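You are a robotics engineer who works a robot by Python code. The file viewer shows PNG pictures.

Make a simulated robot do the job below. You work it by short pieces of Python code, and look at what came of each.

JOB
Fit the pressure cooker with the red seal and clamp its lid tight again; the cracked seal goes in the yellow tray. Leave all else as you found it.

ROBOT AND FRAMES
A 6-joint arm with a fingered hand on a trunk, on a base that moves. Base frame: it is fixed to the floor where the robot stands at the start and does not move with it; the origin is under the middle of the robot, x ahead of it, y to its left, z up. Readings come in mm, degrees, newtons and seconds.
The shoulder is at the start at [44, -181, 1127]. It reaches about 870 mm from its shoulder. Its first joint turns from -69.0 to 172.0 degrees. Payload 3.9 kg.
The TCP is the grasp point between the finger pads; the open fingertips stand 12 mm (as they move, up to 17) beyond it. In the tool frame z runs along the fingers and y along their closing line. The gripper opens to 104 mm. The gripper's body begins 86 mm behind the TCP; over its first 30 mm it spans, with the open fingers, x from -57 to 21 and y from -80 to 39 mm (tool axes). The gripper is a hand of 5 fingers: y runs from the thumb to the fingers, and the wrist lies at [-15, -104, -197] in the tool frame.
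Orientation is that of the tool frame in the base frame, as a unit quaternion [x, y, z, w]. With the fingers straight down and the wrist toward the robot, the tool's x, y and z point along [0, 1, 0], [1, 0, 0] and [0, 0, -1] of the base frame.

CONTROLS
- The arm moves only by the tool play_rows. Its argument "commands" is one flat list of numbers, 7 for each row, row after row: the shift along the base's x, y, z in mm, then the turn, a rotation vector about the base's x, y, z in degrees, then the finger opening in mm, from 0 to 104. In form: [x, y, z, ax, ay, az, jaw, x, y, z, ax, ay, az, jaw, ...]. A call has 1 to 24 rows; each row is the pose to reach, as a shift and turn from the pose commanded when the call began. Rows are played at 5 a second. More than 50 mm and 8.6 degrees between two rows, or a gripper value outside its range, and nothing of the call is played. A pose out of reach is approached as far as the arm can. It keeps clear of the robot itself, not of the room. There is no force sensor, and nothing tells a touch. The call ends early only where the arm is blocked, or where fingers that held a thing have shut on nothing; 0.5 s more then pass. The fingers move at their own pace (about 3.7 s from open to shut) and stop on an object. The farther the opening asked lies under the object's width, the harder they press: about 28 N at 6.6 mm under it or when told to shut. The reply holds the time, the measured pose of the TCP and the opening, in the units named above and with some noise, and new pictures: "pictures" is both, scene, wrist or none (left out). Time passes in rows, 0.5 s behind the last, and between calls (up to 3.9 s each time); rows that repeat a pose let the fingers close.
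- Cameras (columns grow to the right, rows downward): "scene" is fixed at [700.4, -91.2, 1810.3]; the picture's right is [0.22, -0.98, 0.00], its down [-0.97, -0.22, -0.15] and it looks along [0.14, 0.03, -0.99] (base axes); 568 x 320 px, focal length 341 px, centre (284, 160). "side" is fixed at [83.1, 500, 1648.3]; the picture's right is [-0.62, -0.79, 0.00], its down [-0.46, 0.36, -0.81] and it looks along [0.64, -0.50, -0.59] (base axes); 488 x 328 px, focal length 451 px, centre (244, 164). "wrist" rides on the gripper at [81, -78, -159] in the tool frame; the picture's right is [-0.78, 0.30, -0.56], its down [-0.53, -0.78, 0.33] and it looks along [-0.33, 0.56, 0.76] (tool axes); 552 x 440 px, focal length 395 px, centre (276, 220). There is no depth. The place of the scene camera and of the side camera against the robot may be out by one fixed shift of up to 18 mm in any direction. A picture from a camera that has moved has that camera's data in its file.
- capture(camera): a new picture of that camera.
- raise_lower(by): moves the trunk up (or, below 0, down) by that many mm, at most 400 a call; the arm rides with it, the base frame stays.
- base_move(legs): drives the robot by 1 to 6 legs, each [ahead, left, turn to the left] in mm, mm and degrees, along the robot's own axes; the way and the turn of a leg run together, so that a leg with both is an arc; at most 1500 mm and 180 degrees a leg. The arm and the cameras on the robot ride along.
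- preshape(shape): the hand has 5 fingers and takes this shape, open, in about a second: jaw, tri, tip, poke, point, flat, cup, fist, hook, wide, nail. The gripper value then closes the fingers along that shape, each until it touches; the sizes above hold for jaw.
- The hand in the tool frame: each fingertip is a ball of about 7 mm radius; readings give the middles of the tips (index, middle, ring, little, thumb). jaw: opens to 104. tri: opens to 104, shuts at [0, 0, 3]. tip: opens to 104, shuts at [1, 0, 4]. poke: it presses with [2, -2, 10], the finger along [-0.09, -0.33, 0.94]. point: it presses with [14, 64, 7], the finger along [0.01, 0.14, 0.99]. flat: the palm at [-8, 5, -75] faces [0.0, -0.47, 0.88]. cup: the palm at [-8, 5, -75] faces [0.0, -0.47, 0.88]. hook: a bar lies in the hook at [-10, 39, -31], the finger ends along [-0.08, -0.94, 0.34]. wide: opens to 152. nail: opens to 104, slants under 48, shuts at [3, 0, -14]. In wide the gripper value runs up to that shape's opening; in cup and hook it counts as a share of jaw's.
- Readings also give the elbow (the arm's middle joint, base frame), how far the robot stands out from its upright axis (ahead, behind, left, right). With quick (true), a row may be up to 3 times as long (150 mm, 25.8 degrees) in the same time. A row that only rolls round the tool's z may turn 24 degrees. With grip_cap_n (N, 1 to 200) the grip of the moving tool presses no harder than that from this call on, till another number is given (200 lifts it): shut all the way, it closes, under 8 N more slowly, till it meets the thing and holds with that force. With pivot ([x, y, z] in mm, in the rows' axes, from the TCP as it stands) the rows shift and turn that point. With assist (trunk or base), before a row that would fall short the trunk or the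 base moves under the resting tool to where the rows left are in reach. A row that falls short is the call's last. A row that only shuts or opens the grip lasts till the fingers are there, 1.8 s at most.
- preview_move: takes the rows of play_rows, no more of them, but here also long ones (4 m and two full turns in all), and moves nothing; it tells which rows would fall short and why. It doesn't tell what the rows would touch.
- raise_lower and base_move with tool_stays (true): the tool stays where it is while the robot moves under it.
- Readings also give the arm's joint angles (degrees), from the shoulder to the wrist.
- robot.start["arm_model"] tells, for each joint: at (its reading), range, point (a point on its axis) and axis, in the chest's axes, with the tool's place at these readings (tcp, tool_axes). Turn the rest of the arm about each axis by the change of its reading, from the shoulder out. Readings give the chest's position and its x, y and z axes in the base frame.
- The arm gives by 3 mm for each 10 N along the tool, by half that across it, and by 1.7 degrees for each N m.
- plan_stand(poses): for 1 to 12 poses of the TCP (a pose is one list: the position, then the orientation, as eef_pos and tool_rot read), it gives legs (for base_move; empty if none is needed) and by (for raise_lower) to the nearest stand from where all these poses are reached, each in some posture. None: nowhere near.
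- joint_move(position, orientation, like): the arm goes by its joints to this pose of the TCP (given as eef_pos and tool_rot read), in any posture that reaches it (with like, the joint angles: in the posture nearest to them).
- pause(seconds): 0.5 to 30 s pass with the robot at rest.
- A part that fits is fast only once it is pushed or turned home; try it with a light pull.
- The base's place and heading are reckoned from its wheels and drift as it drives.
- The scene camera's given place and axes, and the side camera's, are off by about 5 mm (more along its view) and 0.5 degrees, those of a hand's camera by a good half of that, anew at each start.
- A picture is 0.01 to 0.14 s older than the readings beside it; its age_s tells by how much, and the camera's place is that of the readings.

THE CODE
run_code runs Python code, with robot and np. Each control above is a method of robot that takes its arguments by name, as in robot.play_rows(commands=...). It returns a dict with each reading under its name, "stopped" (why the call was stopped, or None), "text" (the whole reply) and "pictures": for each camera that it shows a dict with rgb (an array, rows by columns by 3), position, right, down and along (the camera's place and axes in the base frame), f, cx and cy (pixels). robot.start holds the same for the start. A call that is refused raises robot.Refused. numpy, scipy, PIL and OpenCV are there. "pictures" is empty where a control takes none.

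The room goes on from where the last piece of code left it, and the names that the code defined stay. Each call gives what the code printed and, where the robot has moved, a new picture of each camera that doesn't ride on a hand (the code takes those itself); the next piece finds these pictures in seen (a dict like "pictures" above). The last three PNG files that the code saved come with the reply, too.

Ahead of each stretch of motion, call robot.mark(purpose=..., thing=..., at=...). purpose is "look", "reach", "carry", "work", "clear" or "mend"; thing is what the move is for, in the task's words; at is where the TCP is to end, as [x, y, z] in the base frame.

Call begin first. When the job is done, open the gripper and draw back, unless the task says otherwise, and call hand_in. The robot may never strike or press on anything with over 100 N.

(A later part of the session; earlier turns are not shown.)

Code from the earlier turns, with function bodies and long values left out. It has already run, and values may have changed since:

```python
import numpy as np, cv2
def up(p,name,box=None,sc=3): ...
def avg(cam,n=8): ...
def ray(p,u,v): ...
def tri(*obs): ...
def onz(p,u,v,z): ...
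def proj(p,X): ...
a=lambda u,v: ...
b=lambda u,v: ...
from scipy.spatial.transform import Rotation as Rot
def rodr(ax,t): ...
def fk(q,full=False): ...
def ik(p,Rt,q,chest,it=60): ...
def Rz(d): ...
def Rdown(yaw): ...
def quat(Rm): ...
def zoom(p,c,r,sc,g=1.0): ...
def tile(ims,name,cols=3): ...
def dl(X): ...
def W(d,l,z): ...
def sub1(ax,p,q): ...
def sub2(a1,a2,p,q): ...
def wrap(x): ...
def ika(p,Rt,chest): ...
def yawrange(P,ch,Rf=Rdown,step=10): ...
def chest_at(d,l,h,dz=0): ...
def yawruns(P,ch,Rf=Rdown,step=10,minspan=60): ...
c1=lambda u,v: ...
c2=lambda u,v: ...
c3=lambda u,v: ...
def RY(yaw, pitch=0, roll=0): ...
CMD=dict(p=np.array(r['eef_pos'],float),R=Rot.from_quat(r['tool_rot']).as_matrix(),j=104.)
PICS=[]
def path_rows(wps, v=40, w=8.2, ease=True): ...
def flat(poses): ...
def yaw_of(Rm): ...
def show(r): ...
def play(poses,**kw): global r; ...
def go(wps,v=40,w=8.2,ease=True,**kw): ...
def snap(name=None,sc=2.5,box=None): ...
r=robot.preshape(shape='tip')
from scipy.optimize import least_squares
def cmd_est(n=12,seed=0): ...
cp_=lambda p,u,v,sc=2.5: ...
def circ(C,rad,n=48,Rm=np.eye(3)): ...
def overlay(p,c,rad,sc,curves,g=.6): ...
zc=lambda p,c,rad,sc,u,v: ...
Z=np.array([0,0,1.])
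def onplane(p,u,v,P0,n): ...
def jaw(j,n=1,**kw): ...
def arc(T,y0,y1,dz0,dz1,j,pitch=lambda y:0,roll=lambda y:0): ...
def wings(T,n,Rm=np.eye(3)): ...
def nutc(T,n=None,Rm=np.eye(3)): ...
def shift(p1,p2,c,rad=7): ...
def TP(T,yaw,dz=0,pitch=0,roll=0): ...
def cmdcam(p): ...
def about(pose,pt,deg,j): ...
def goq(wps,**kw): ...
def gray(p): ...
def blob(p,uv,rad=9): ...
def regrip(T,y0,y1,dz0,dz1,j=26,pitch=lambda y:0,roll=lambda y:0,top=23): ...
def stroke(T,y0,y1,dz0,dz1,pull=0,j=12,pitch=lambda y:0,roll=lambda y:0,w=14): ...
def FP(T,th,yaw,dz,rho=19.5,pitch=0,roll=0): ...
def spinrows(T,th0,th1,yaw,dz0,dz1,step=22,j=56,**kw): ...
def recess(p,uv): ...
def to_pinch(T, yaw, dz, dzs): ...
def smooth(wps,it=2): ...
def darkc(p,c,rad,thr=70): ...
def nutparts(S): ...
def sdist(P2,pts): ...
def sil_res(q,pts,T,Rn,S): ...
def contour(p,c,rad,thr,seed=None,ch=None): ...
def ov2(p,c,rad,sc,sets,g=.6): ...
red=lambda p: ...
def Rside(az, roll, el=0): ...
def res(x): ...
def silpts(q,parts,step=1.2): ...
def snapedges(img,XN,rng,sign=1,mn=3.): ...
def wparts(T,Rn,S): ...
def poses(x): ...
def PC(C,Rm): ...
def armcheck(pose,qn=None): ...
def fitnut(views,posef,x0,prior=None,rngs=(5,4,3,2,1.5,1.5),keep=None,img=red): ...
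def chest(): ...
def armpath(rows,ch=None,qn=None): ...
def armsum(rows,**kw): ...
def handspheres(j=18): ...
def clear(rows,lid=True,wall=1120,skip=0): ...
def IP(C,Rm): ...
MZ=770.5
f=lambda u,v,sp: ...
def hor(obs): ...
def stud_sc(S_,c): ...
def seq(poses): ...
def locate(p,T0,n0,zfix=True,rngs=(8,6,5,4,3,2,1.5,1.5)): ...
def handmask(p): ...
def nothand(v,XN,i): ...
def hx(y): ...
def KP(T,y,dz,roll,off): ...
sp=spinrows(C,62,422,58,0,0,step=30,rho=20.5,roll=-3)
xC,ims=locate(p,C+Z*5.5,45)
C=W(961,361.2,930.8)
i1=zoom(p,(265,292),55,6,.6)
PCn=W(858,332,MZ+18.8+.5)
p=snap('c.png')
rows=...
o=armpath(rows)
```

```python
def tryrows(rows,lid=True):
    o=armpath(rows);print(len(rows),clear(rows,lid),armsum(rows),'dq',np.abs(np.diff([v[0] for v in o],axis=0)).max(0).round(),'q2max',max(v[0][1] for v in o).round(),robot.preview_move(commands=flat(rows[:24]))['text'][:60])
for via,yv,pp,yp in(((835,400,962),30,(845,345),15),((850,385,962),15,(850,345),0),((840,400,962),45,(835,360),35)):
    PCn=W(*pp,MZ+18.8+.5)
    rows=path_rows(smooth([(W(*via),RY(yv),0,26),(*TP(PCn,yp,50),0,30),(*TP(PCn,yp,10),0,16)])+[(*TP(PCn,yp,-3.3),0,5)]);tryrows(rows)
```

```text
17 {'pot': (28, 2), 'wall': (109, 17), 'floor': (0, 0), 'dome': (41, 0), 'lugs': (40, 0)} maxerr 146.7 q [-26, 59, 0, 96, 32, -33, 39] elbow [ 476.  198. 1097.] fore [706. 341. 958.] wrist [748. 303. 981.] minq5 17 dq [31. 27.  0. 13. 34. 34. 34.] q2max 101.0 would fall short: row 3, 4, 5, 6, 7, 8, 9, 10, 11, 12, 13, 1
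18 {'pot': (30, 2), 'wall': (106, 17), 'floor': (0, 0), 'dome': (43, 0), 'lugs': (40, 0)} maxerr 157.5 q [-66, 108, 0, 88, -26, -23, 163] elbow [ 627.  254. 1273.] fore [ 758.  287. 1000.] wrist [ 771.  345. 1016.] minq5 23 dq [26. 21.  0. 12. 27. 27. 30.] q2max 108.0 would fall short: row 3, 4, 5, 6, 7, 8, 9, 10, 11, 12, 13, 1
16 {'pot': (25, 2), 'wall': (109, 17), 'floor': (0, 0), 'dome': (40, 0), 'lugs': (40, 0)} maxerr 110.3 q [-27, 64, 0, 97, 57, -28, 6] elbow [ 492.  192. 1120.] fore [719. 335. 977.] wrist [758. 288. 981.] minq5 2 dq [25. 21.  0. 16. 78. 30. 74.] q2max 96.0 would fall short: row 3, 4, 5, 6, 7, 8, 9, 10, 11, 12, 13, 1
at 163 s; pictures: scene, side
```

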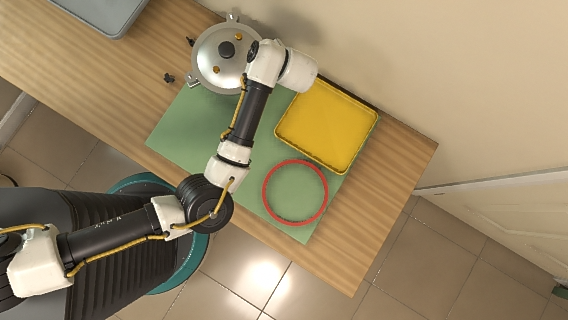

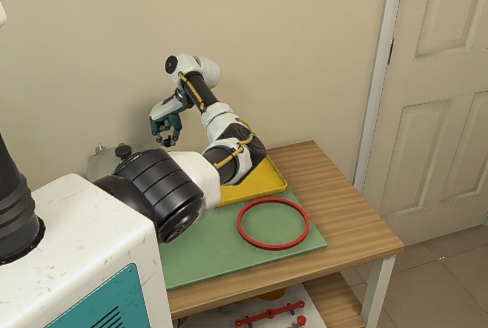

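```python
def chest_dz(dz):
    cp,cR=chest();hd=np.degrees(np.arctan2(cR[1,0],cR[0,0]));p0=np.degrees(-np.arcsin(cR[2,0]))
    return cp+Rz(hd)@np.array([-.218*dz,0,1.02*dz]),Rz(hd)@Rot.from_euler('y',p0-.0467*dz,degrees=True).as_matrix()
def reach(P,Rm,ch):
    y=yaw_of(Rm)
    for seed in([20,30,0,80,np.clip(y*.8,-60,70),-70,np.clip(30-y,-150,150)],[0,50,0,90,60,-50,np.clip(-y,-150,150)]):
        qq,e=ik(P,Rm,seed,ch,25)
        if e<1 and qq[1]<85 and qq[3]>25:return qq
def rmap(z,yaw,dz):
    ch=chest_dz(dz);print('z',z,'yaw',yaw,'dz',dz,' lateral 600..50')
    for d_ in range(1050,649,-50):
        print(d_,' '.join('%3d'%qq[1] if (qq:=reach(W(d_,l_,z),RY(yaw),ch)) is not None else '  .' for l_ in range(600,49,-50)))
for z,yaw,dz in((960,60,0),(960,0,0),(870,60,0),(870,0,0),(785,60,0),(785,0,0),(785,-45,0),(960,-45,0)):rmap(z,yaw,dz)
```

```text
z 960 yaw 60 dz 0  lateral 600..50
1050   .   .   .   .   .   .   .   .   .   .   .   .
1000  26  32  38  43  48  51   .   .   .   .   .   .
950  28  36  44  52  59  64  66  65   .   .   .   .
900  31  42  53  66  80   .   .   .  83   .   .   .
850  34  49  69   .   .   .   .   .   .   .  78   .
800  36  60   .   .   .   .   .   .   .   .   .   .
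750  39   .   .   .   .   .   .   .   .   .   .   .
700  38   .   .   .   .   .   .   .   .   .   .   .
650   .   .   .   .   .   .   .   .   .   .   .   .
z 960 yaw 0 dz 0  lateral 600..50
1050  15  20  26  32  38  44  48  51   .   .   .   .
1000  14  21  28  36  45  52  59  65  67  66   .   .
950  13  21  31  42  54  69   .   .   .   .   .   .
900  11  21  34  50   .   .   .   .   .   .   .   .
850   7  20  37  68   .   .   .   .   .   .   .   .
800   2  16  39   .   .   .   .   .   .   .   .   .
750  -5  10  39   .   .   .   .   .   .   .   .   .
700 -17   0   .   .   .   .   .   .   .   .   .   .
650   .   .   .   .   .   .   .   .   .   .   .   .
z 870 yaw 60 dz 0  lateral 600..50
1050   .   .   .   .   .   .   .   .   .   .   .   .
1000  23  29  34  39  43   .   .   .   .   .   .   .
950  25  32  39  45  51  55  56   .   .   .   .   .
900  27  35  45  53  61  67  71  70  66   .   .   .
850  28  39  52  65  83   .   .   .   .  76   .   .
800  28  43  62   .   .   .   .   .   .   .  80   .
750  27  47   .   .   .   .   .   .   .   .   .   .
700  24  50   .   .   .   .   .   .   .   .   .   .
650  17  48   .   .   .   .   .   .   .   .   .   .
z 870 yaw 0 dz 0  lateral 600..50
1050  13  18  24  29  34  39  43   .   .   .   .   .
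1000  13  19  25  32  39  45  50  54  56   .   .   .
950  11  19  27  35  44  53  61  67  70  70  66   .
900   9  18  28  39  51  65   .   .   .   .   .  76
850   6  16  28  43  63   .   .   .   .   .   .   .
800   1  13  28  48   .   .   .   .   .   .   .   .
750  -5   7  25  53   .   .   .   .   .   .   .   .
700 -14   0  18  55   .   .   .   .   .   .   .   .
650   . -12   8  44   .   .   .   .   .   .   .   .
z 785 yaw 60 dz 0  lateral 600..50
1050   .   .   .   .   .   .   .   .   .   .   .   .
1000   .   .   .   .   .   .   .   .   .   .   .   .
950  22  27  33  38  43  45   .   .   .   .   .   .
900  22  29  36  43  49  53  56  55   .   .   .   .
850  22  31  40  48  56  62  66  66  64   .   .   .
800  22  32  43  54  66  76  80  79  75  69   .   .
750  20  32  46  61  81   .   .   .   .  79  70   .
700  16  31  47  66   .   .   .   .   .   .   .   .
650  11  27  46  68   .   .   .   .   .   .   .  72
z 785 yaw 0 dz 0  lateral 600..50
1050   .   .   .   .   .   .   .   .   .   .   .   .
1000  11  16  22  27  33  37  42  45   .   .   .   .
950  10  16  22  29  35  42  47  51  54  55   .   .
900   8  15  22  30  38  46  53  59  62  64  63   .
850   5  13  22  31  41  51  61  68  72  73  74  69
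800   1  10  20  32  44  58  76   .   .   .   .  66
750  -3   5  17  31  46  67   .   .   .   .   .   .
700 -10   0  12  27  46   .   .   .   .   .   .   .
650 -19  -8   5  22  42   .   .   .   .   .   .   .
z 785 yaw -45 dz 0  lateral 600..50
1050   .   .   .   .   .   .   .   .   .   .   .   .
1000   .   9  14  19  24  28  33  36   .   .   .   .
950   3   8  13  19  25  30  36  41  45  47   .   .
900   1   6  12  19  25  33  39  46  51  54  56  56
850  -1   3  10  18  26  35  43  52  59  64  66  65
800  -5   0   7  16  26  36  48  60  76   .   .  79
750 -11  -4   3  13  24  37  52   .   .   .   .   .
700 -17 -10  -1   8  21  36  56   .   .   .   .   .
650   . -17  -8   2  16  32  56   .   .   .   .   .
z 960 yaw -45 dz 0  lateral 600..50
1050   .  12  17  22  28  33  38  42   .   .   .   .
1000   6  12  17  24  30  37  44  49  54  57  57   .
950   4  10  17  25  33  42  52  62  73   .   .  74
900   1   8  16  26  37  51  78   .   .   .   .   .
850  -2   5  15  26  42   .   .   .   .   .   .   .
800  -7   1   .   .  50   .   .   .   .   .   .   .
750 -14  -5   .   .   .   .   .   .   .   .   .   .
700   . -14   .   .   .   .   .   .   .   .   .   .
650   .   . -11   .   .   .   .   .   .   .   .   .
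at 163 s; pictures: none, as the robot has not moved
```

```python
PCn=W(872,325,MZ+18.8+.5)
rows=path_rows(smooth([(W(932,290,958),RY(62),0,22),(W(903,298,865),RY(60),0,30),(*TP(PCn,58,22),0,24),(*TP(PCn,58,8),0,14)])+[(*TP(PCn,58,-3.3),0,5)]);tryrows(rows)
assert min(v[0] for k,v in clear(rows).items() if k!='floor')>12
robot.mark(purpose='carry',thing='right wing nut',at=rows[-1][0].round().tolist())
play(rows)
p=snap('c.png')
tile([zoom(PICS[-2],(265,292),55,6,.6),zoom(p,(265,292),55,6,.6)],'a.png',2)
```

```text
15 {'pot': (41, 3), 'wall': (101, 17), 'floor': (0, 0), 'dome': (50, 0), 'lugs': (25, 14)} maxerr 0.0 q [-4, 61, 0, 73, 95, -51, -57] elbow [ 535.  229. 1097.] fore [ 823.  281. 1012.] wrist [830. 229. 981.] minq5 50 dq [9. 4. 0. 2. 7. 6. 1.] q2max 72.0 every row is in reach
fingertips at the last pose, as now be
t 166.1 stopped None cmd [872.4 325.1 783.6] yaw 58.0 err [-1.6 -0.1  2.4] [ 0.2 -0.2 -0.2] open 12.0
   q [-6.7, 62.4, 0.0, 74.6, 96.3, -49.5, -55.8] elbow [ 534.7  227.1 1105.6] trunk [-366.0, 91.0] tips [2.2, 12.1, 4.0] [2.3, -14.1, 3.6]
pic 58 cam in cmd tool [  81.7  -79.4 -160.1] [-0.3352  0.5587  0.7586] [-0.7766  0.2919 -0.5582]
at 166 s; pictures: scene, side, c.png, a.png
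```

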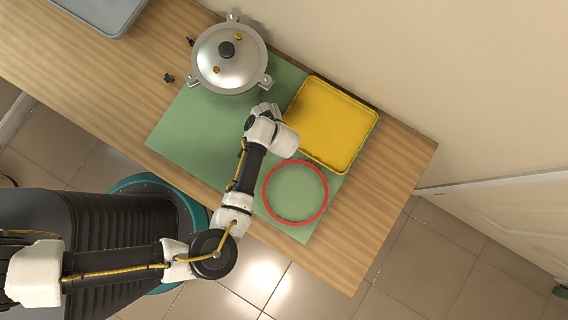

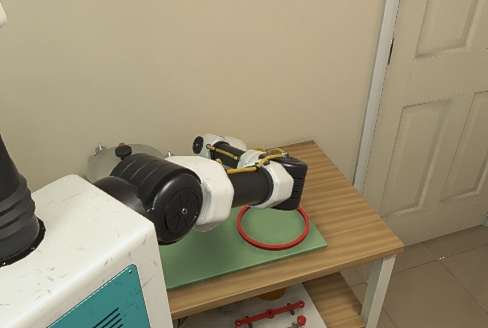

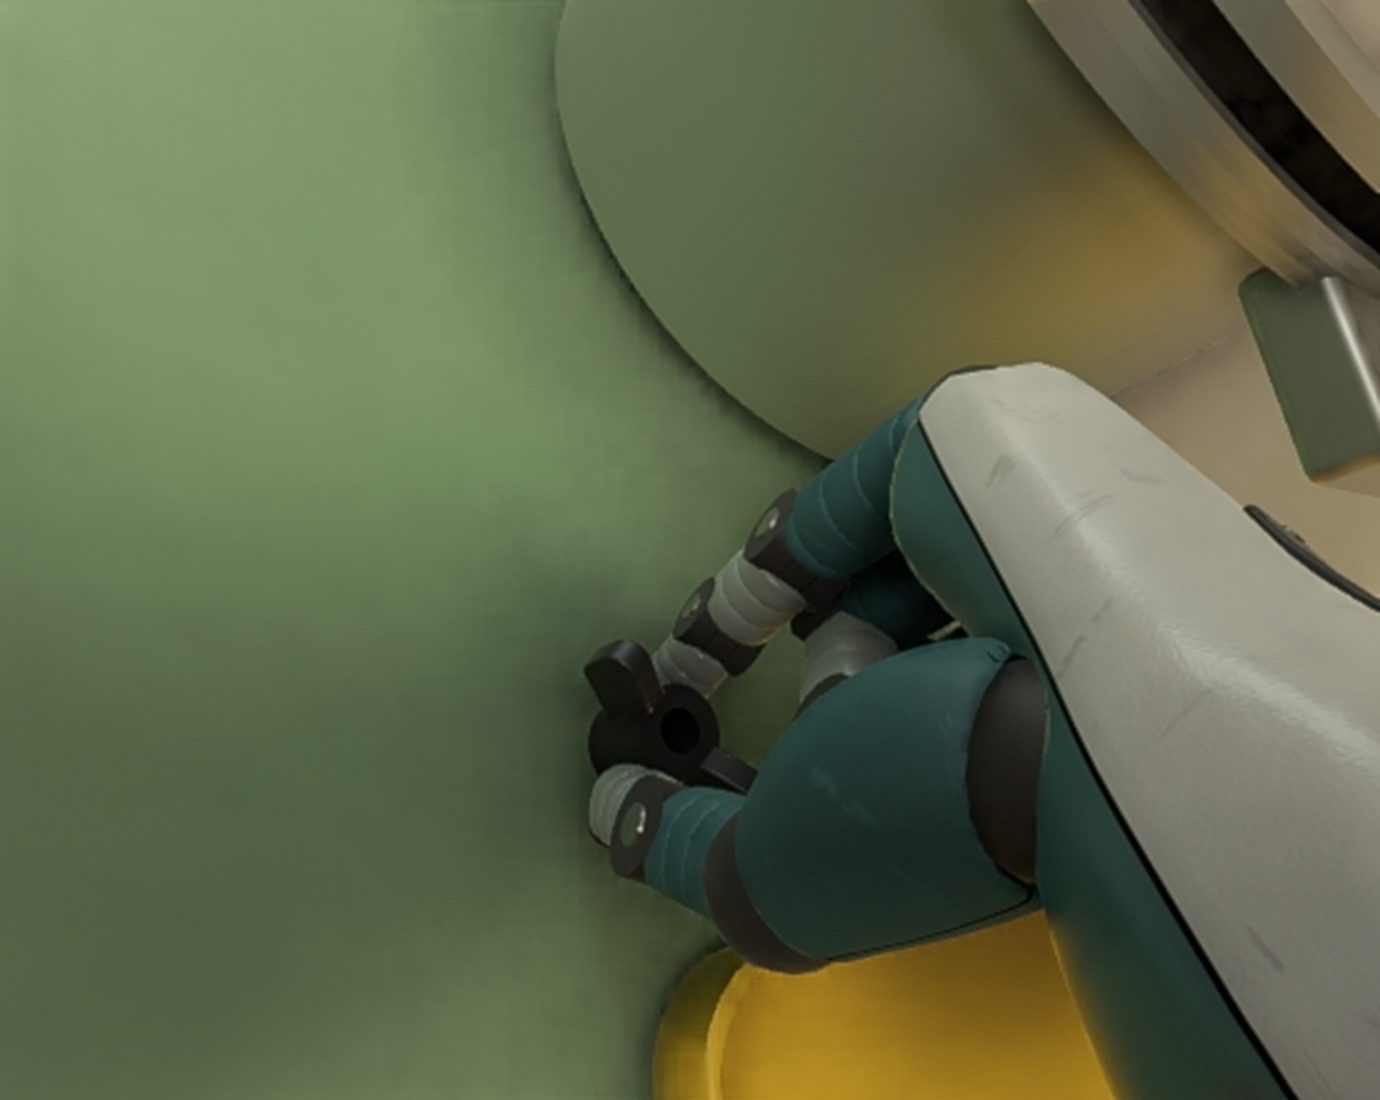

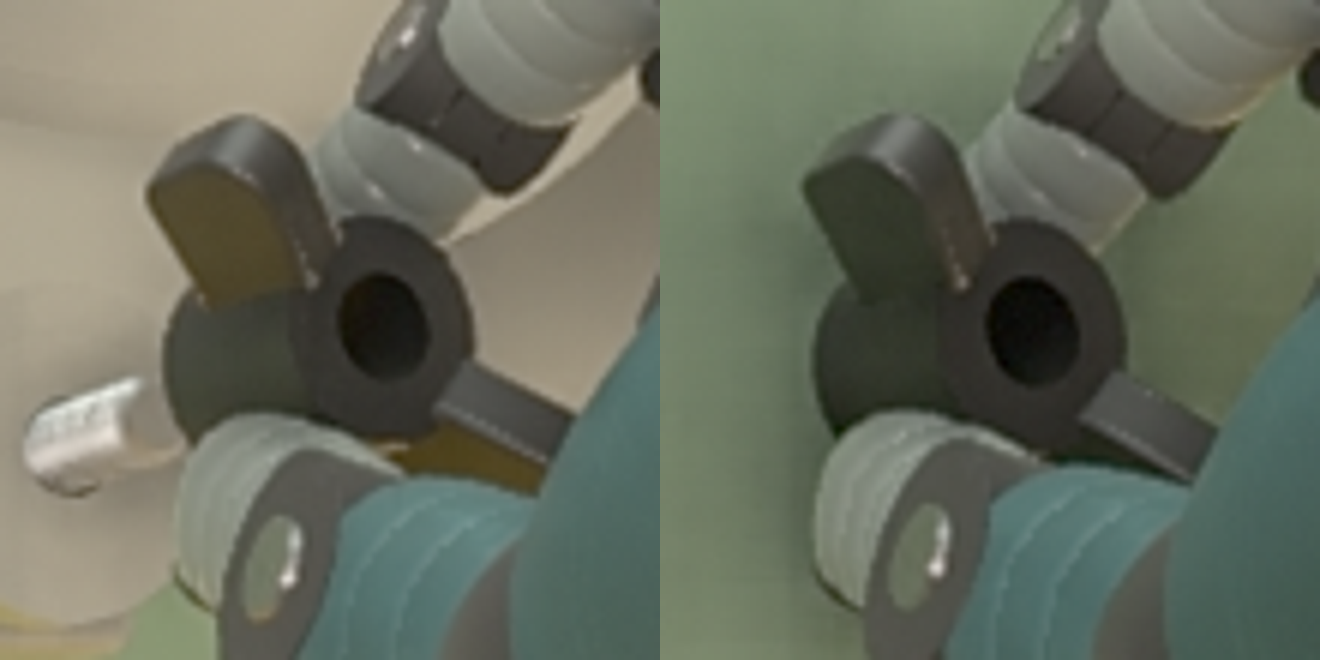

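```python
robot.mark(purpose='clear',thing='right wing nut',at=TP(PCn,58,32)[0].round().tolist())
play([(CMD['p']+Z*1,CMD['R'],28)]*2+path_rows([(*TP(PCn,58,32),28,12)]),grip_cap_n=200)
p=snap();xPC,ims=locate(p,PCn,50);tile(ims,'b.png',1)
O=W(961.7,479.7,0)
def lidc(O):return [circ(O+Z*962,19.5,60),circ(O+Z*951,19.5,60),circ(O+Z*933,9,30),circ(O+Z*911,100,160),circ(O+Z*905,100,160),circ(O+Z*898,100,160)]
ims=[]
for i in(2,53,55,57):
    v=cmdcam(PICS[i]);ims.append(overlay(v,(276 if i<55 else 180,160),160,2,lidc(O),.7))
tile(ims,'a.png',2)
```

```text
t 167.8 stopped None cmd [872.4 325.1 818.9] yaw 58.0 err [ 0.1  0.4 -0.4] [ 0.2 -0.2 -0.2] open 28.1
   q [-13.1, 70.5, 0.0, 80.3, 103.1, -45.1, -52.5] elbow [ 540.5  206.  1148.2] trunk [-366.0, 91.0] tips [0.0, 21.7, 3.8] [0.2, -21.5, 3.1]
pic 59 cam in cmd tool [  82.3  -79.3 -158.1] [-0.334   0.5583  0.7594] [-0.7776  0.2921 -0.5568]
fit [871.0, 325.5, 789.8, 43.8] n [161] med 0.29
   by reported camera [868.2 325.5 789.8]
at 168 s; pictures: scene, side, b.png, a.png
```

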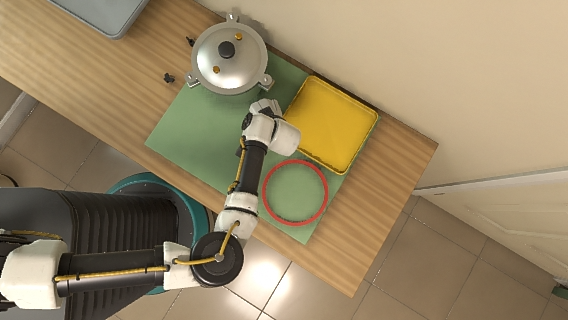

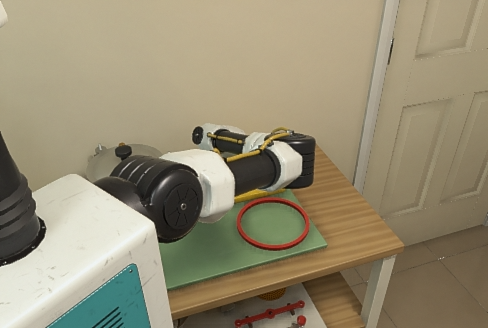

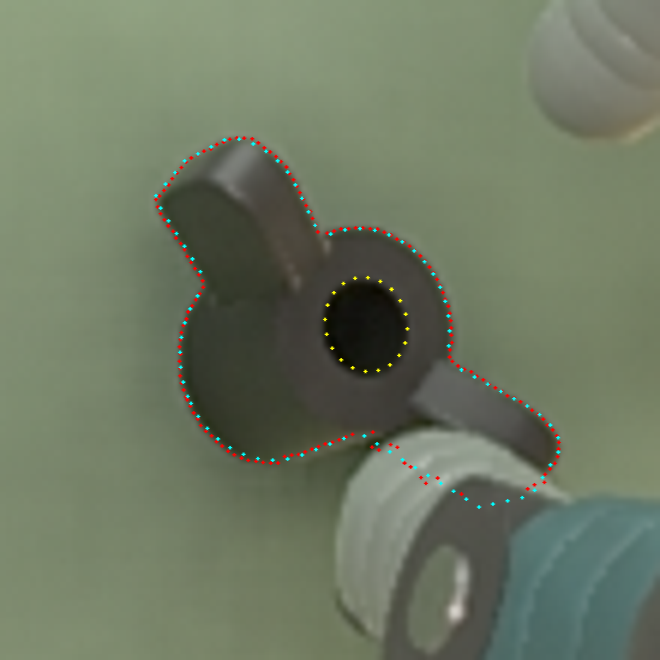

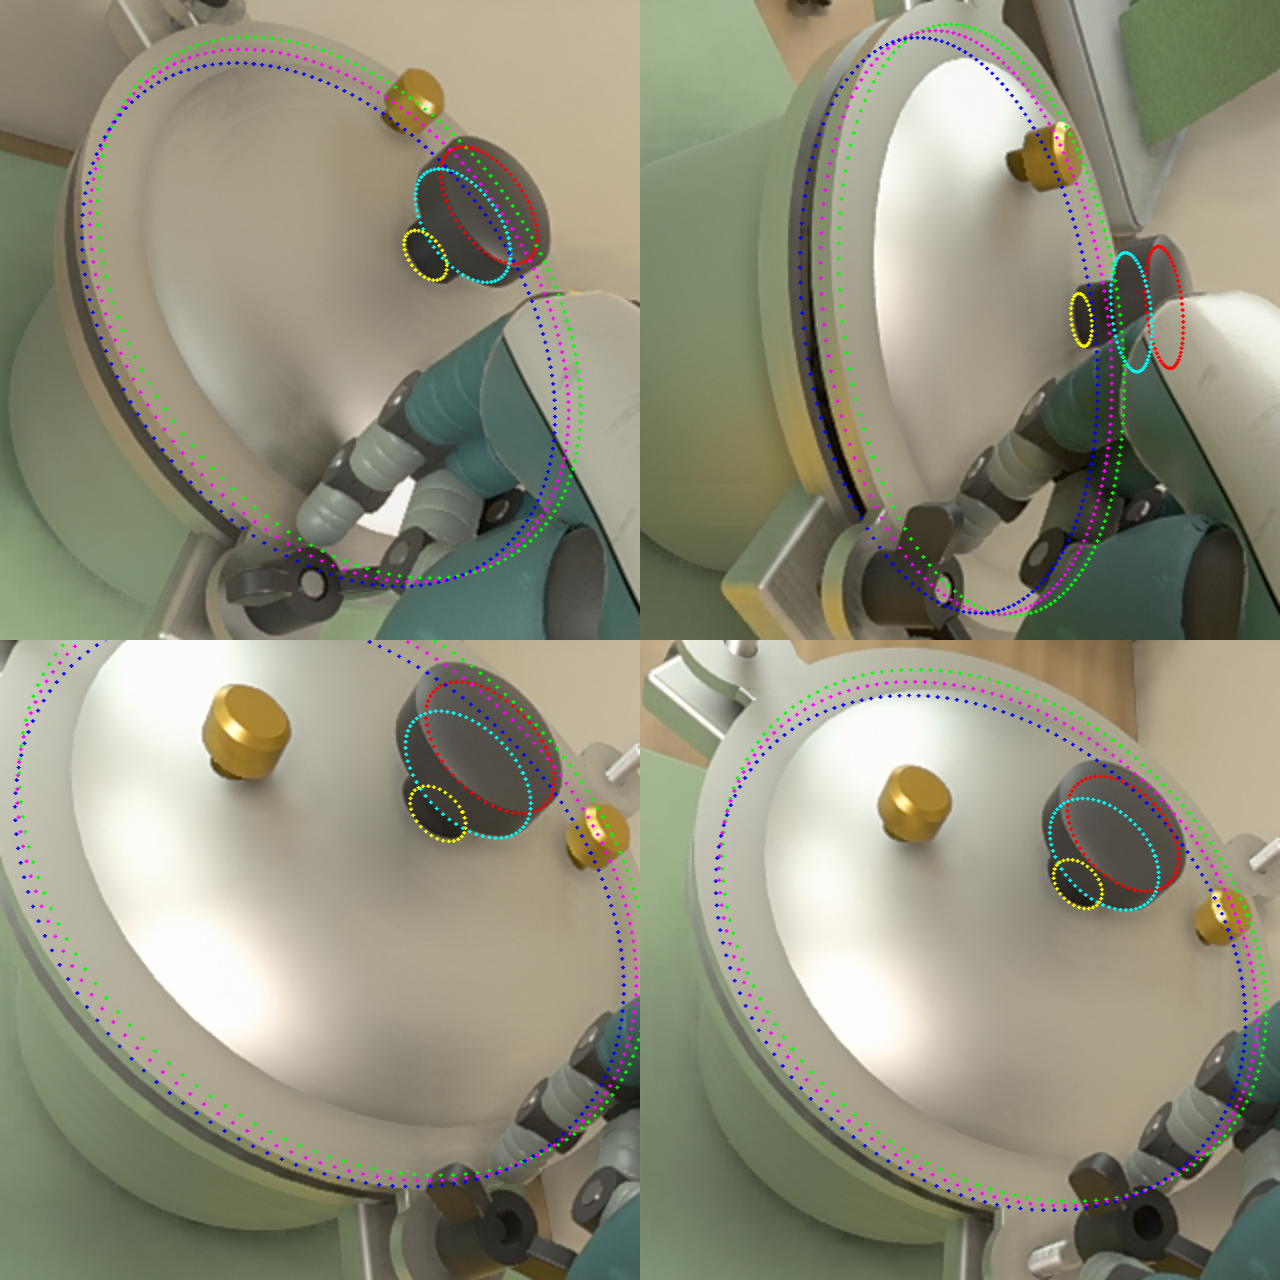

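```python
def knobparts(C_,K):return [np.r_[circ(C_+Z*K[1],K[0],40),circ(C_+Z*K[2],K[0],40)],np.r_[circ(C_+Z*K[2],K[3],24),circ(C_+Z*K[4],K[3],24)]]
vs=[cmdcam(PICS[i]) for i in(1,2,52,54,55,57)]
x=np.r_[21.5,963,951,10,933,np.tile([962,480],len(vs))].astype(float);x0=x.copy()
for rng in(8,6,5,4,3,2,1.5):
    E=[]
    for i,v in enumerate(vs):
        XN=silpts(v,knobparts(W(*x[5+2*i:7+2*i],0),x[:5]));XN=XN[nothand(v,XN,0)&(XN[:,1]>4)];E.append(snapedges(red(v),XN,rng))
    f=lambda x:np.r_[np.concatenate([np.min([sdist(proj(v,P),e) for P in knobparts(W(*x[5+2*i:7+2*i],0),x[:5])],0) for i,(v,e) in enumerate(zip(vs,E))]),(x[5:].reshape(-1,2)-x[5:].reshape(-1,2).mean(0)).ravel()*.5]
    x=least_squares(f,x,loss='soft_l1',f_scale=.5).x
print(x.round(1));KN=x[:5].copy()
tile([ov2(v,proj(v,O+Z*950),60,3,[e,silpts(v,knobparts(W(*x[5+2*i:7+2*i],0),KN),4)[:,:2]]) for i,(v,e) in enumerate(zip(vs,E))],'a.png')
O=W(962,480,0)
robot.mark(purpose='reach',thing='lid knob',at=(O+Z*957).round().tolist())
rows=path_rows(smooth([(W(905,300,880),RY(58),60,32),(W(940,300,975),RY(50),60,40),(W(962,420,1020),RY(10),60,40),(O+Z*1003,RY(-28),60,30)]),w=14);tryrows(rows)
```

```text
[ 21.6 967.  955.8  10.8 938.  960.5 481.  959.1 482.  957.  479.7 958.
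 479.3 958.4 478.1 958.8 478. ]
12 {'pot': (31, 2), 'wall': (105, 2), 'floor': (47, 0), 'dome': (29, 0), 'lugs': (10, 0)} maxerr 0.0 q [-46, 139, 0, 101, 67, -40, 124] elbow [ 661.  390. 1408.] fore [ 811.  505. 1170.] wrist [ 863.  516. 1200.] minq5 30 dq [10. 11.  0.  8. 16. 11. 31.] q2max 139.0 would fall short: row 6, 7, 8 (row 6: the arm can't take tha
at 168 s; pictures: scene, side, a.png
```

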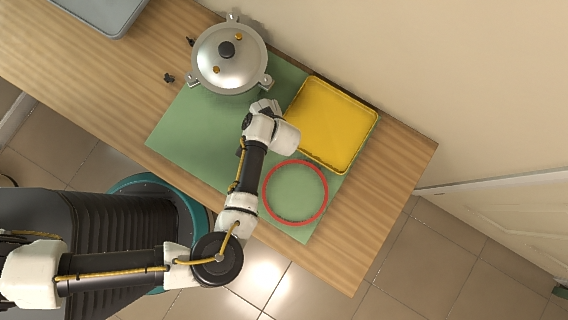

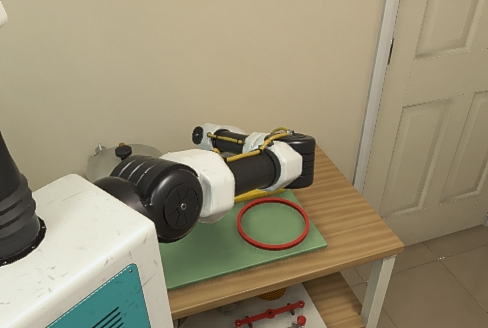

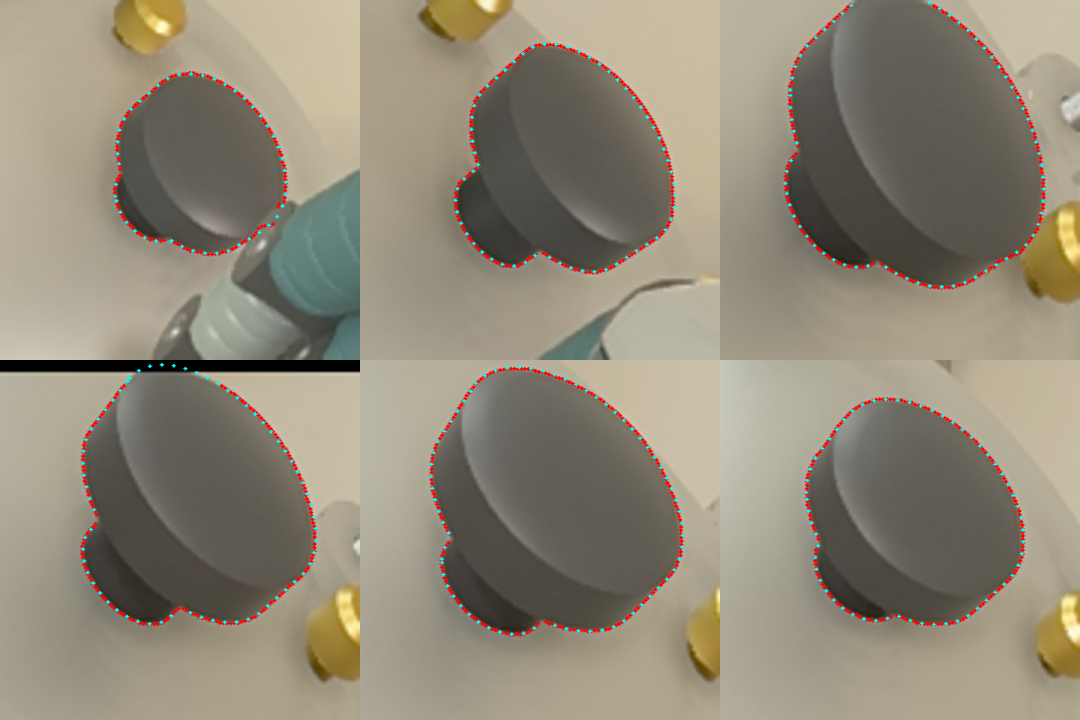

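```python
rows=path_rows(smooth([(W(912,292,868),RY(58),104,32),(W(985,280,955),RY(40),104,40),(W(1000,420,1012),RY(5),104,40),(O+Z*1000,RY(-28),104,30)]),w=14);tryrows(rows)
assert min(v[0] for k,v in clear(rows).items())>5
play(rows,quick=True)
r=robot.preshape(shape='tri');print(r['fingertips'])
p=snap('c.png')
def fitknob(p,c0,dz=-2.5):
    v=cmdcam(p);K=KN+[.3,dz,dz,.1,dz];x=np.array(c0,float)
    for rng in(8,6,4,3,2,1.5):
        XN=silpts(v,knobparts(W(*x,0),K));XN=XN[nothand(v,XN,0)];e=snapedges(red(v),XN,rng)
        x=least_squares(lambda x:np.min([sdist(proj(v,P),e) for P in knobparts(W(*x,0),K)],0),x,loss='cauchy',f_scale=.7).x
    print('knob',x.round(1));return x,ov2(v,proj(v,W(*x,955)),70,5,[e,silpts(v,knobparts(W(*x,0),K),3)[:,:2]])
xk,im=fitknob(p,[962,480]);tile([im],'a.png',1)
```

```text
12 {'pot': (22, 2), 'wall': (61, 0), 'floor': (46, 0), 'dome': (36, 5), 'lugs': (-7, 0)} maxerr 0.0 q [35, 26, 0, 88, -6, -99, 47] elbow [ 611.  444. 1031.] fore [ 851.  570. 1170.] wrist [ 863.  516. 1197.] minq5 50 dq [ 8.  9.  0.  8. 15.  8. 19.] q2max 69.0 every row is in reach
fingertips at the last pose, as now be
Traceback (most recent call last):
  File "code77", line 3, in <module>
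    assert min(v[0] for k,v in clear(rows).items())>5
           ^^^^^^^^^^^^^^^^^^^^^^^^^^^^^^^^^^^^^^^^^^
AssertionError
at 168 s; pictures: scene, side
```

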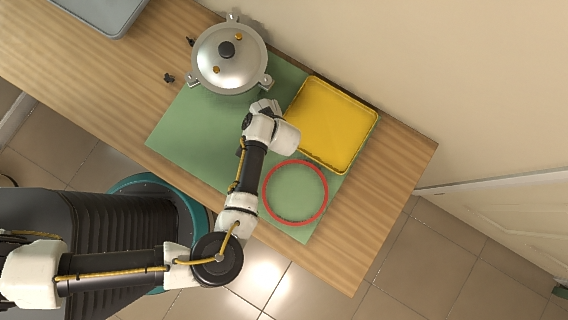

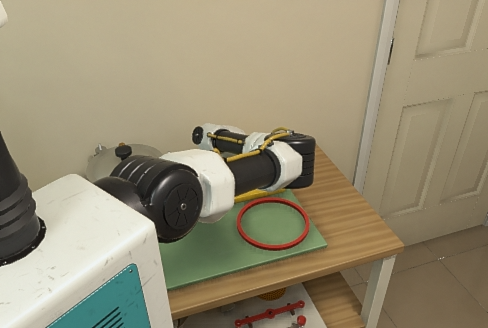

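```python
rows=path_rows(smooth([(W(912,288,868),RY(58),28,32),(W(985,276,955),RY(40),28,40),(W(1000,420,1012),RY(5),104,40),(O+Z*1000,RY(-28),104,30)]),w=14);tryrows(rows)
assert min(v[0] for k,v in clear(rows).items())>10
play(rows,quick=True)
r=robot.preshape(shape='tri');print(r['fingertips'])
p=snap('c.png')
def fitknob(p,c0,dz=-2.5):
    v=cmdcam(p);K=KN+[.3,dz,dz,.1,dz];x=np.array(c0,float)
    for rng in(8,6,4,3,2,1.5):
        XN=silpts(v,knobparts(W(*x,0),K));XN=XN[nothand(v,XN,0)];e=snapedges(red(v),XN,rng)
        x=least_squares(lambda x:np.min([sdist(proj(v,P),e) for P in knobparts(W(*x,0),K)],0),x,loss='cauchy',f_scale=.7).x
    print('knob',x.round(1));return x,ov2(v,proj(v,W(*x,955)),70,5,[e,silpts(v,knobparts(W(*x,0),K),3)[:,:2]])
xk,im=fitknob(p,[962,480]);tile([im],'a.png',1)
```

```text
13 {'pot': (42, 4), 'wall': (60, 0), 'floor': (45, 0), 'dome': (36, 5), 'lugs': (17, 2)} maxerr 0.0 q [35, 26, 0, 88, -6, -99, 47] elbow [ 611.  444. 1031.] fore [ 851.  570. 1170.] wrist [ 863.  516. 1197.] minq5 50 dq [ 7.  8.  0.  7. 14.  7. 18.] q2max 69.0 every row is in reach
fingertips at the last pose, as now be
t 171.0 stopped None cmd [ 962.  480. 1000.] yaw -28.0 err [ 0.4 -0.2 -0.6] [ 0.1 -0.2 -0.3] open 104.2
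   q [34.3, 26.3, 0.0, 89.9, -5.7, -99.9, 47.4] elbow [ 610.7  443.9 1026.9] trunk [-366.0, 91.0] tips [-0.3, 58.2, 1.6] [-0.1, -60.2, 2.3]
[[8.5, 56.2, 4.1], [-9.1, 51.8, 4.1], [-25.2, -7.4, -55.3], [-35.9, -7.4, -62.1], [-0.1, -60.2, 2.3]]
pic 60 cam in cmd tool [  79.5  -76.2 -156.4] [-0.3343  0.5545  0.7621] [-0.779   0.2925 -0.5546]
knob [961.3 482. ]
at 172 s; pictures: scene, side, c.png, a.png
```

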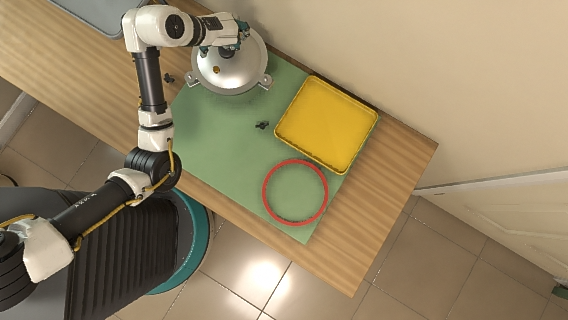

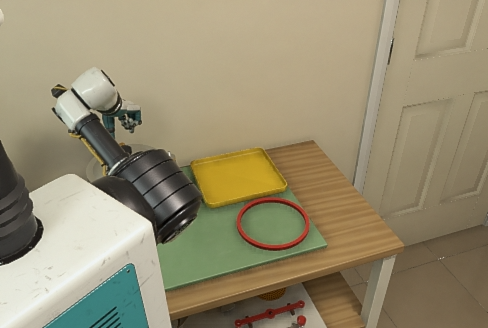

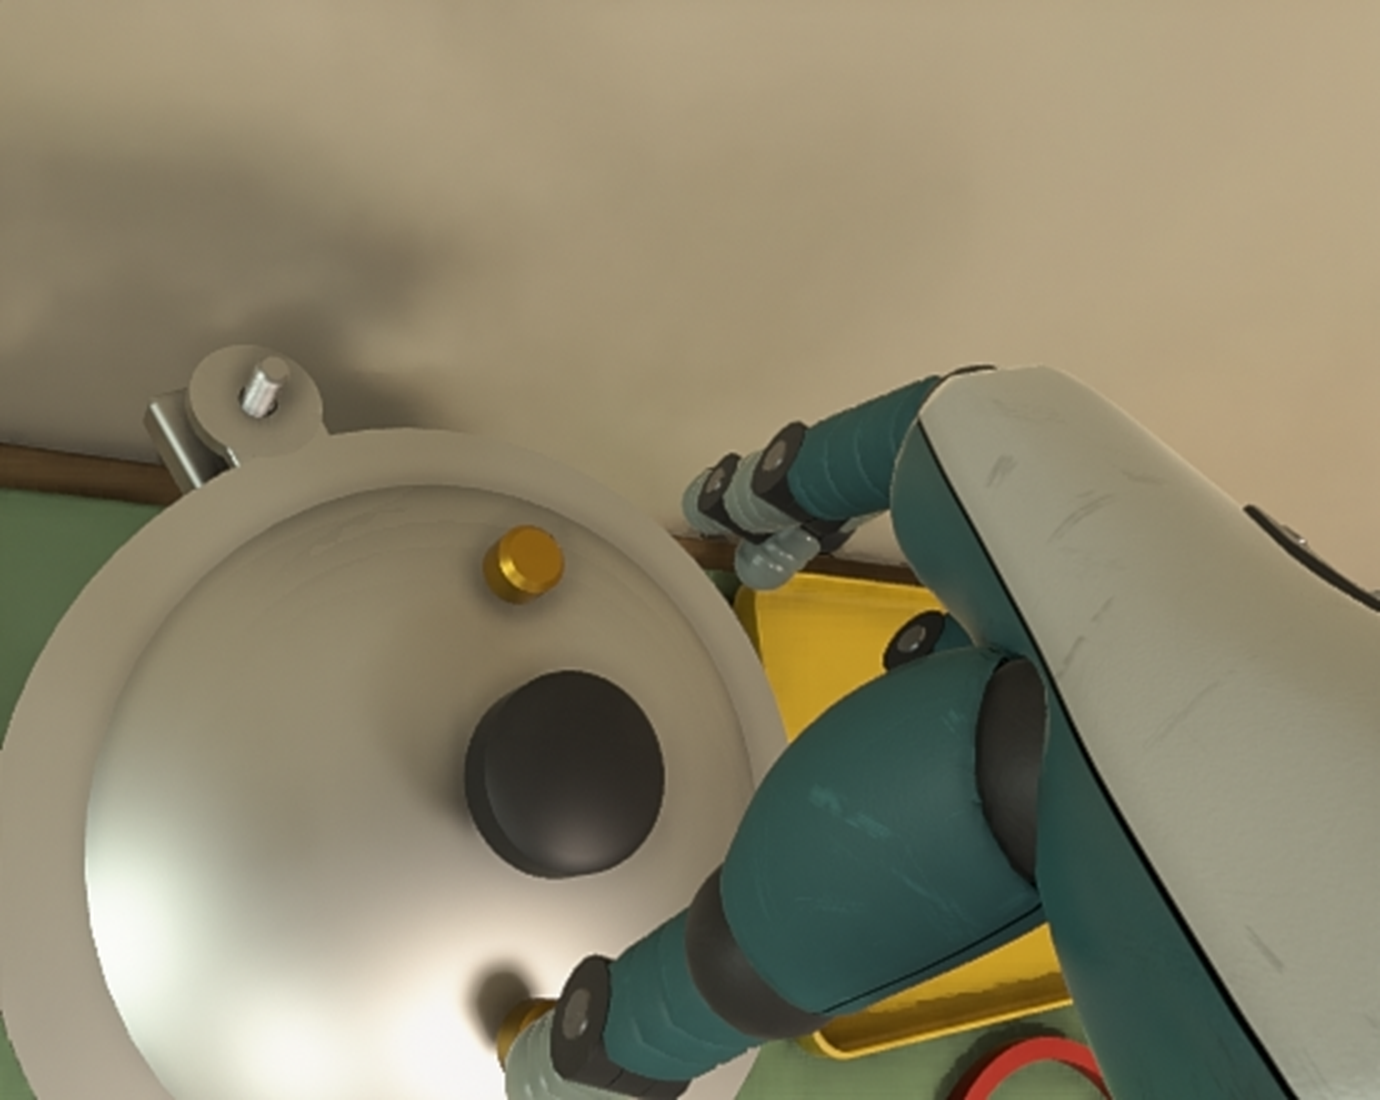

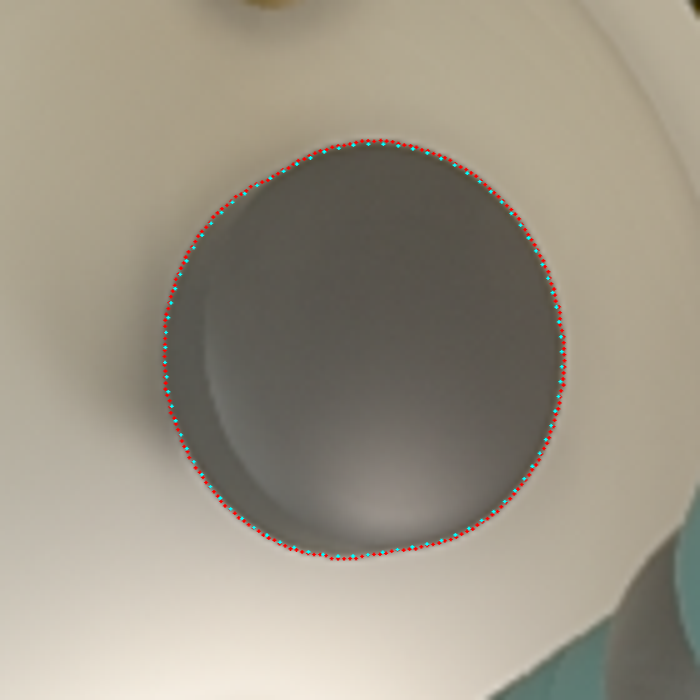

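```python
O=W(961.5,481.5,0)
go([(O+Z*960,RY(-28),56,6)])
print(r['fingertips'])
p=snap('c.png');xk,im=fitknob(p,[962,481]);xk2,_=fitknob(p,[962,481],0);tile([im],'a.png',1)
print(fitknob(PICS[60],[962,481],0)[0])
```

```text
t 173.8 stopped None cmd [961.5 481.5 960. ] yaw -28.0 err [ 0.4 -1.6  0.1] [ 0.1 -0.2 -0.2] open 55.1
   q [30.6, 25.3, 0.0, 88.1, -6.3, -94.9, 49.5] elbow [ 595.5  441.9 1016. ] trunk [-366.0, 91.0] tips [9.3, 35.4, 3.8] [0.7, -35.4, 2.8]
[[9.3, 35.4, 3.8], [-8.8, 35.1, 3.9], [-25.2, -7.4, -55.3], [-35.9, -7.4, -62.1], [0.7, -35.4, 2.8]]
pic 61 cam in cmd tool [  78.9  -77.8 -158.7] [-0.3351  0.5559  0.7607] [-0.7786  0.2914 -0.5559]
knob [961.4 482.7]
knob [961.  484.2]
knob [961.  483.2]
[961.032035   483.19242714]
at 174 s; pictures: scene, side, c.png, a.png
```

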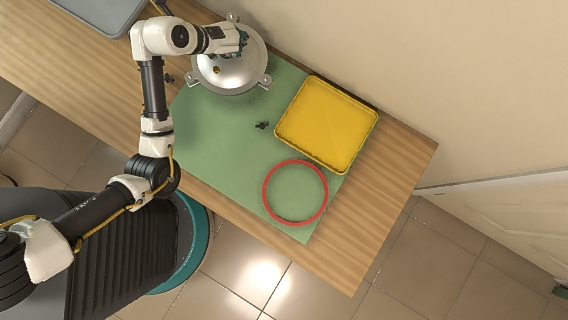

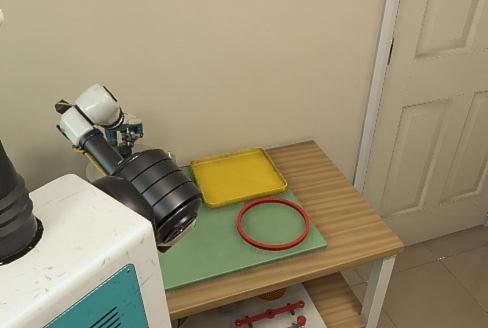

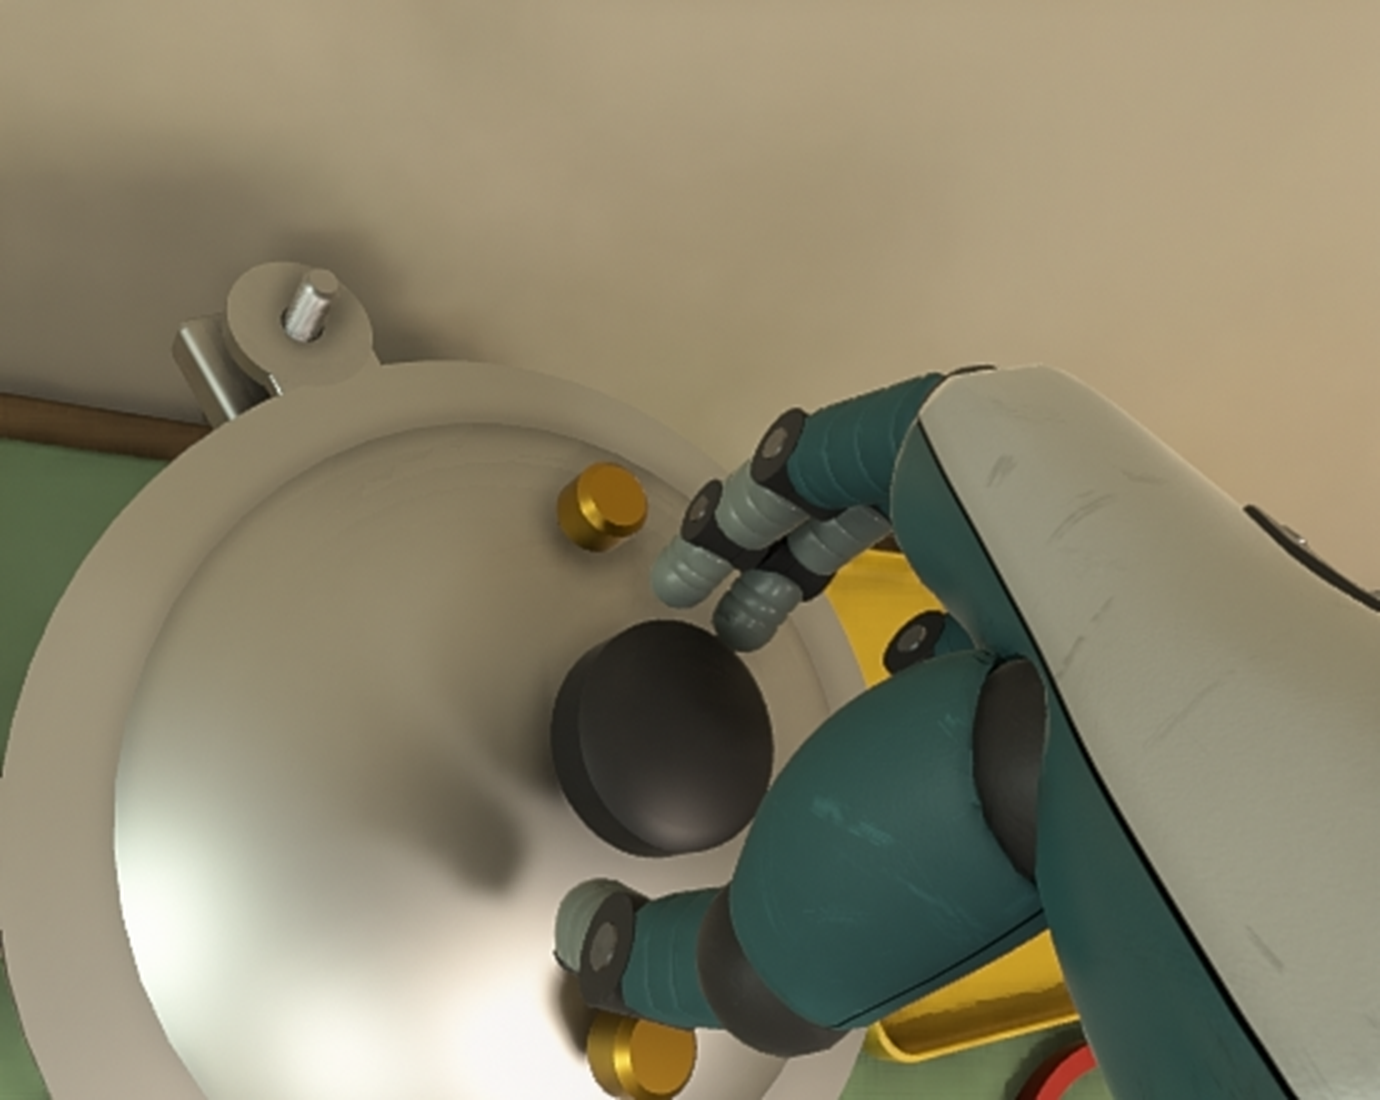

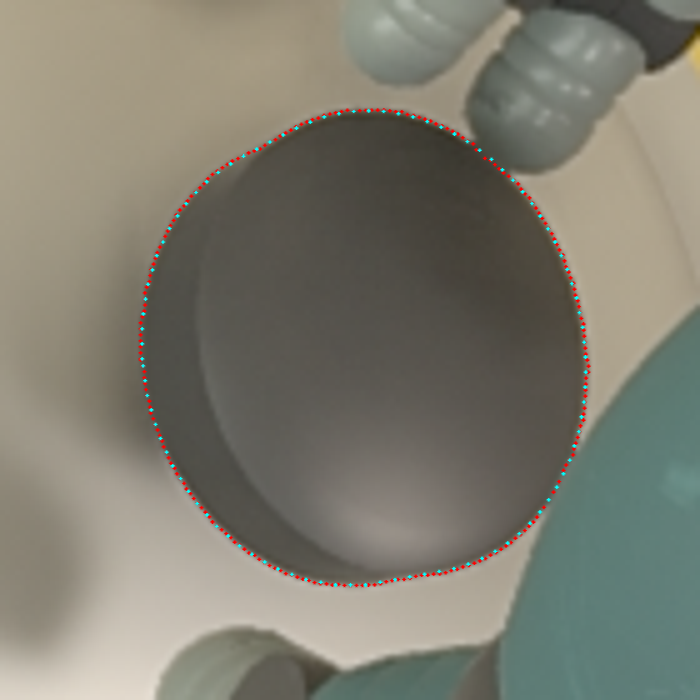

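```python
O=W(961,482.4,0)
play([(O+Z*960,RY(-28),0)]*4,grip_cap_n=200);print(r['fingertips'])
pL0=snap();
robot.mark(purpose='carry',thing='lid',at=W(722,490,822).round().tolist())
go([(O+Z*975,RY(-28),0,4)]);print(r['fingertips'])
p=snap('c.png')
tile([zoom(pL0,(115,130),45,7,.8),zoom(p,(115,130),45,7,.8)],'a.png',2)
```

```text
t 175.9 stopped None cmd [961.  482.4 960. ] yaw -28.0 err [-1.1  0.3  0.4] [ 0.1 -0.2 -0.3] open 33.7
   q [30.5, 25.0, 0.0, 88.2, -6.7, -95.1, 49.7] elbow [ 593.   440.8 1014.6] trunk [-366.0, 91.0] tips [8.6, 25.7, 4.7] [1.5, -25.4, 3.2]
[[8.6, 25.7, 4.7], [-9.2, 26.3, 3.8], [-24.5, -6.2, -63.7], [-34.8, -7.1, -69.0], [1.5, -25.4, 3.2]]
pic 62 cam in cmd tool [  79.4  -78.7 -158.4] [-0.3366  0.5536  0.7618] [-0.7798  0.2897 -0.555 ]
t 177.3 stopped None cmd [961.  482.4 975. ] yaw -28.0 err [-0.5 -0.9  1. ] [ 0.3 -0.  -0.4] open 31.9
   q [32.1, 25.3, 0.0, 89.0, -6.5, -97.3, 48.8] elbow [ 599.9  443.9 1019.8] trunk [-366.0, 91.0] tips [10.1, 26.6, 3.7] [0.6, -24.5, 3.2]
[[10.1, 26.6, 3.7], [-9.2, 26.3, 3.8], [-25.8, -4.1, -66.4], [-37.2, -5.0, -70.7], [0.6, -24.5, 3.2]]
pic 63 cam in cmd tool [  80.9  -76.2 -158.4] [-0.3375  0.5514  0.7629] [-0.7804  0.2893 -0.5543]
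at 177 s; pictures: scene, side, c.png, a.png
```

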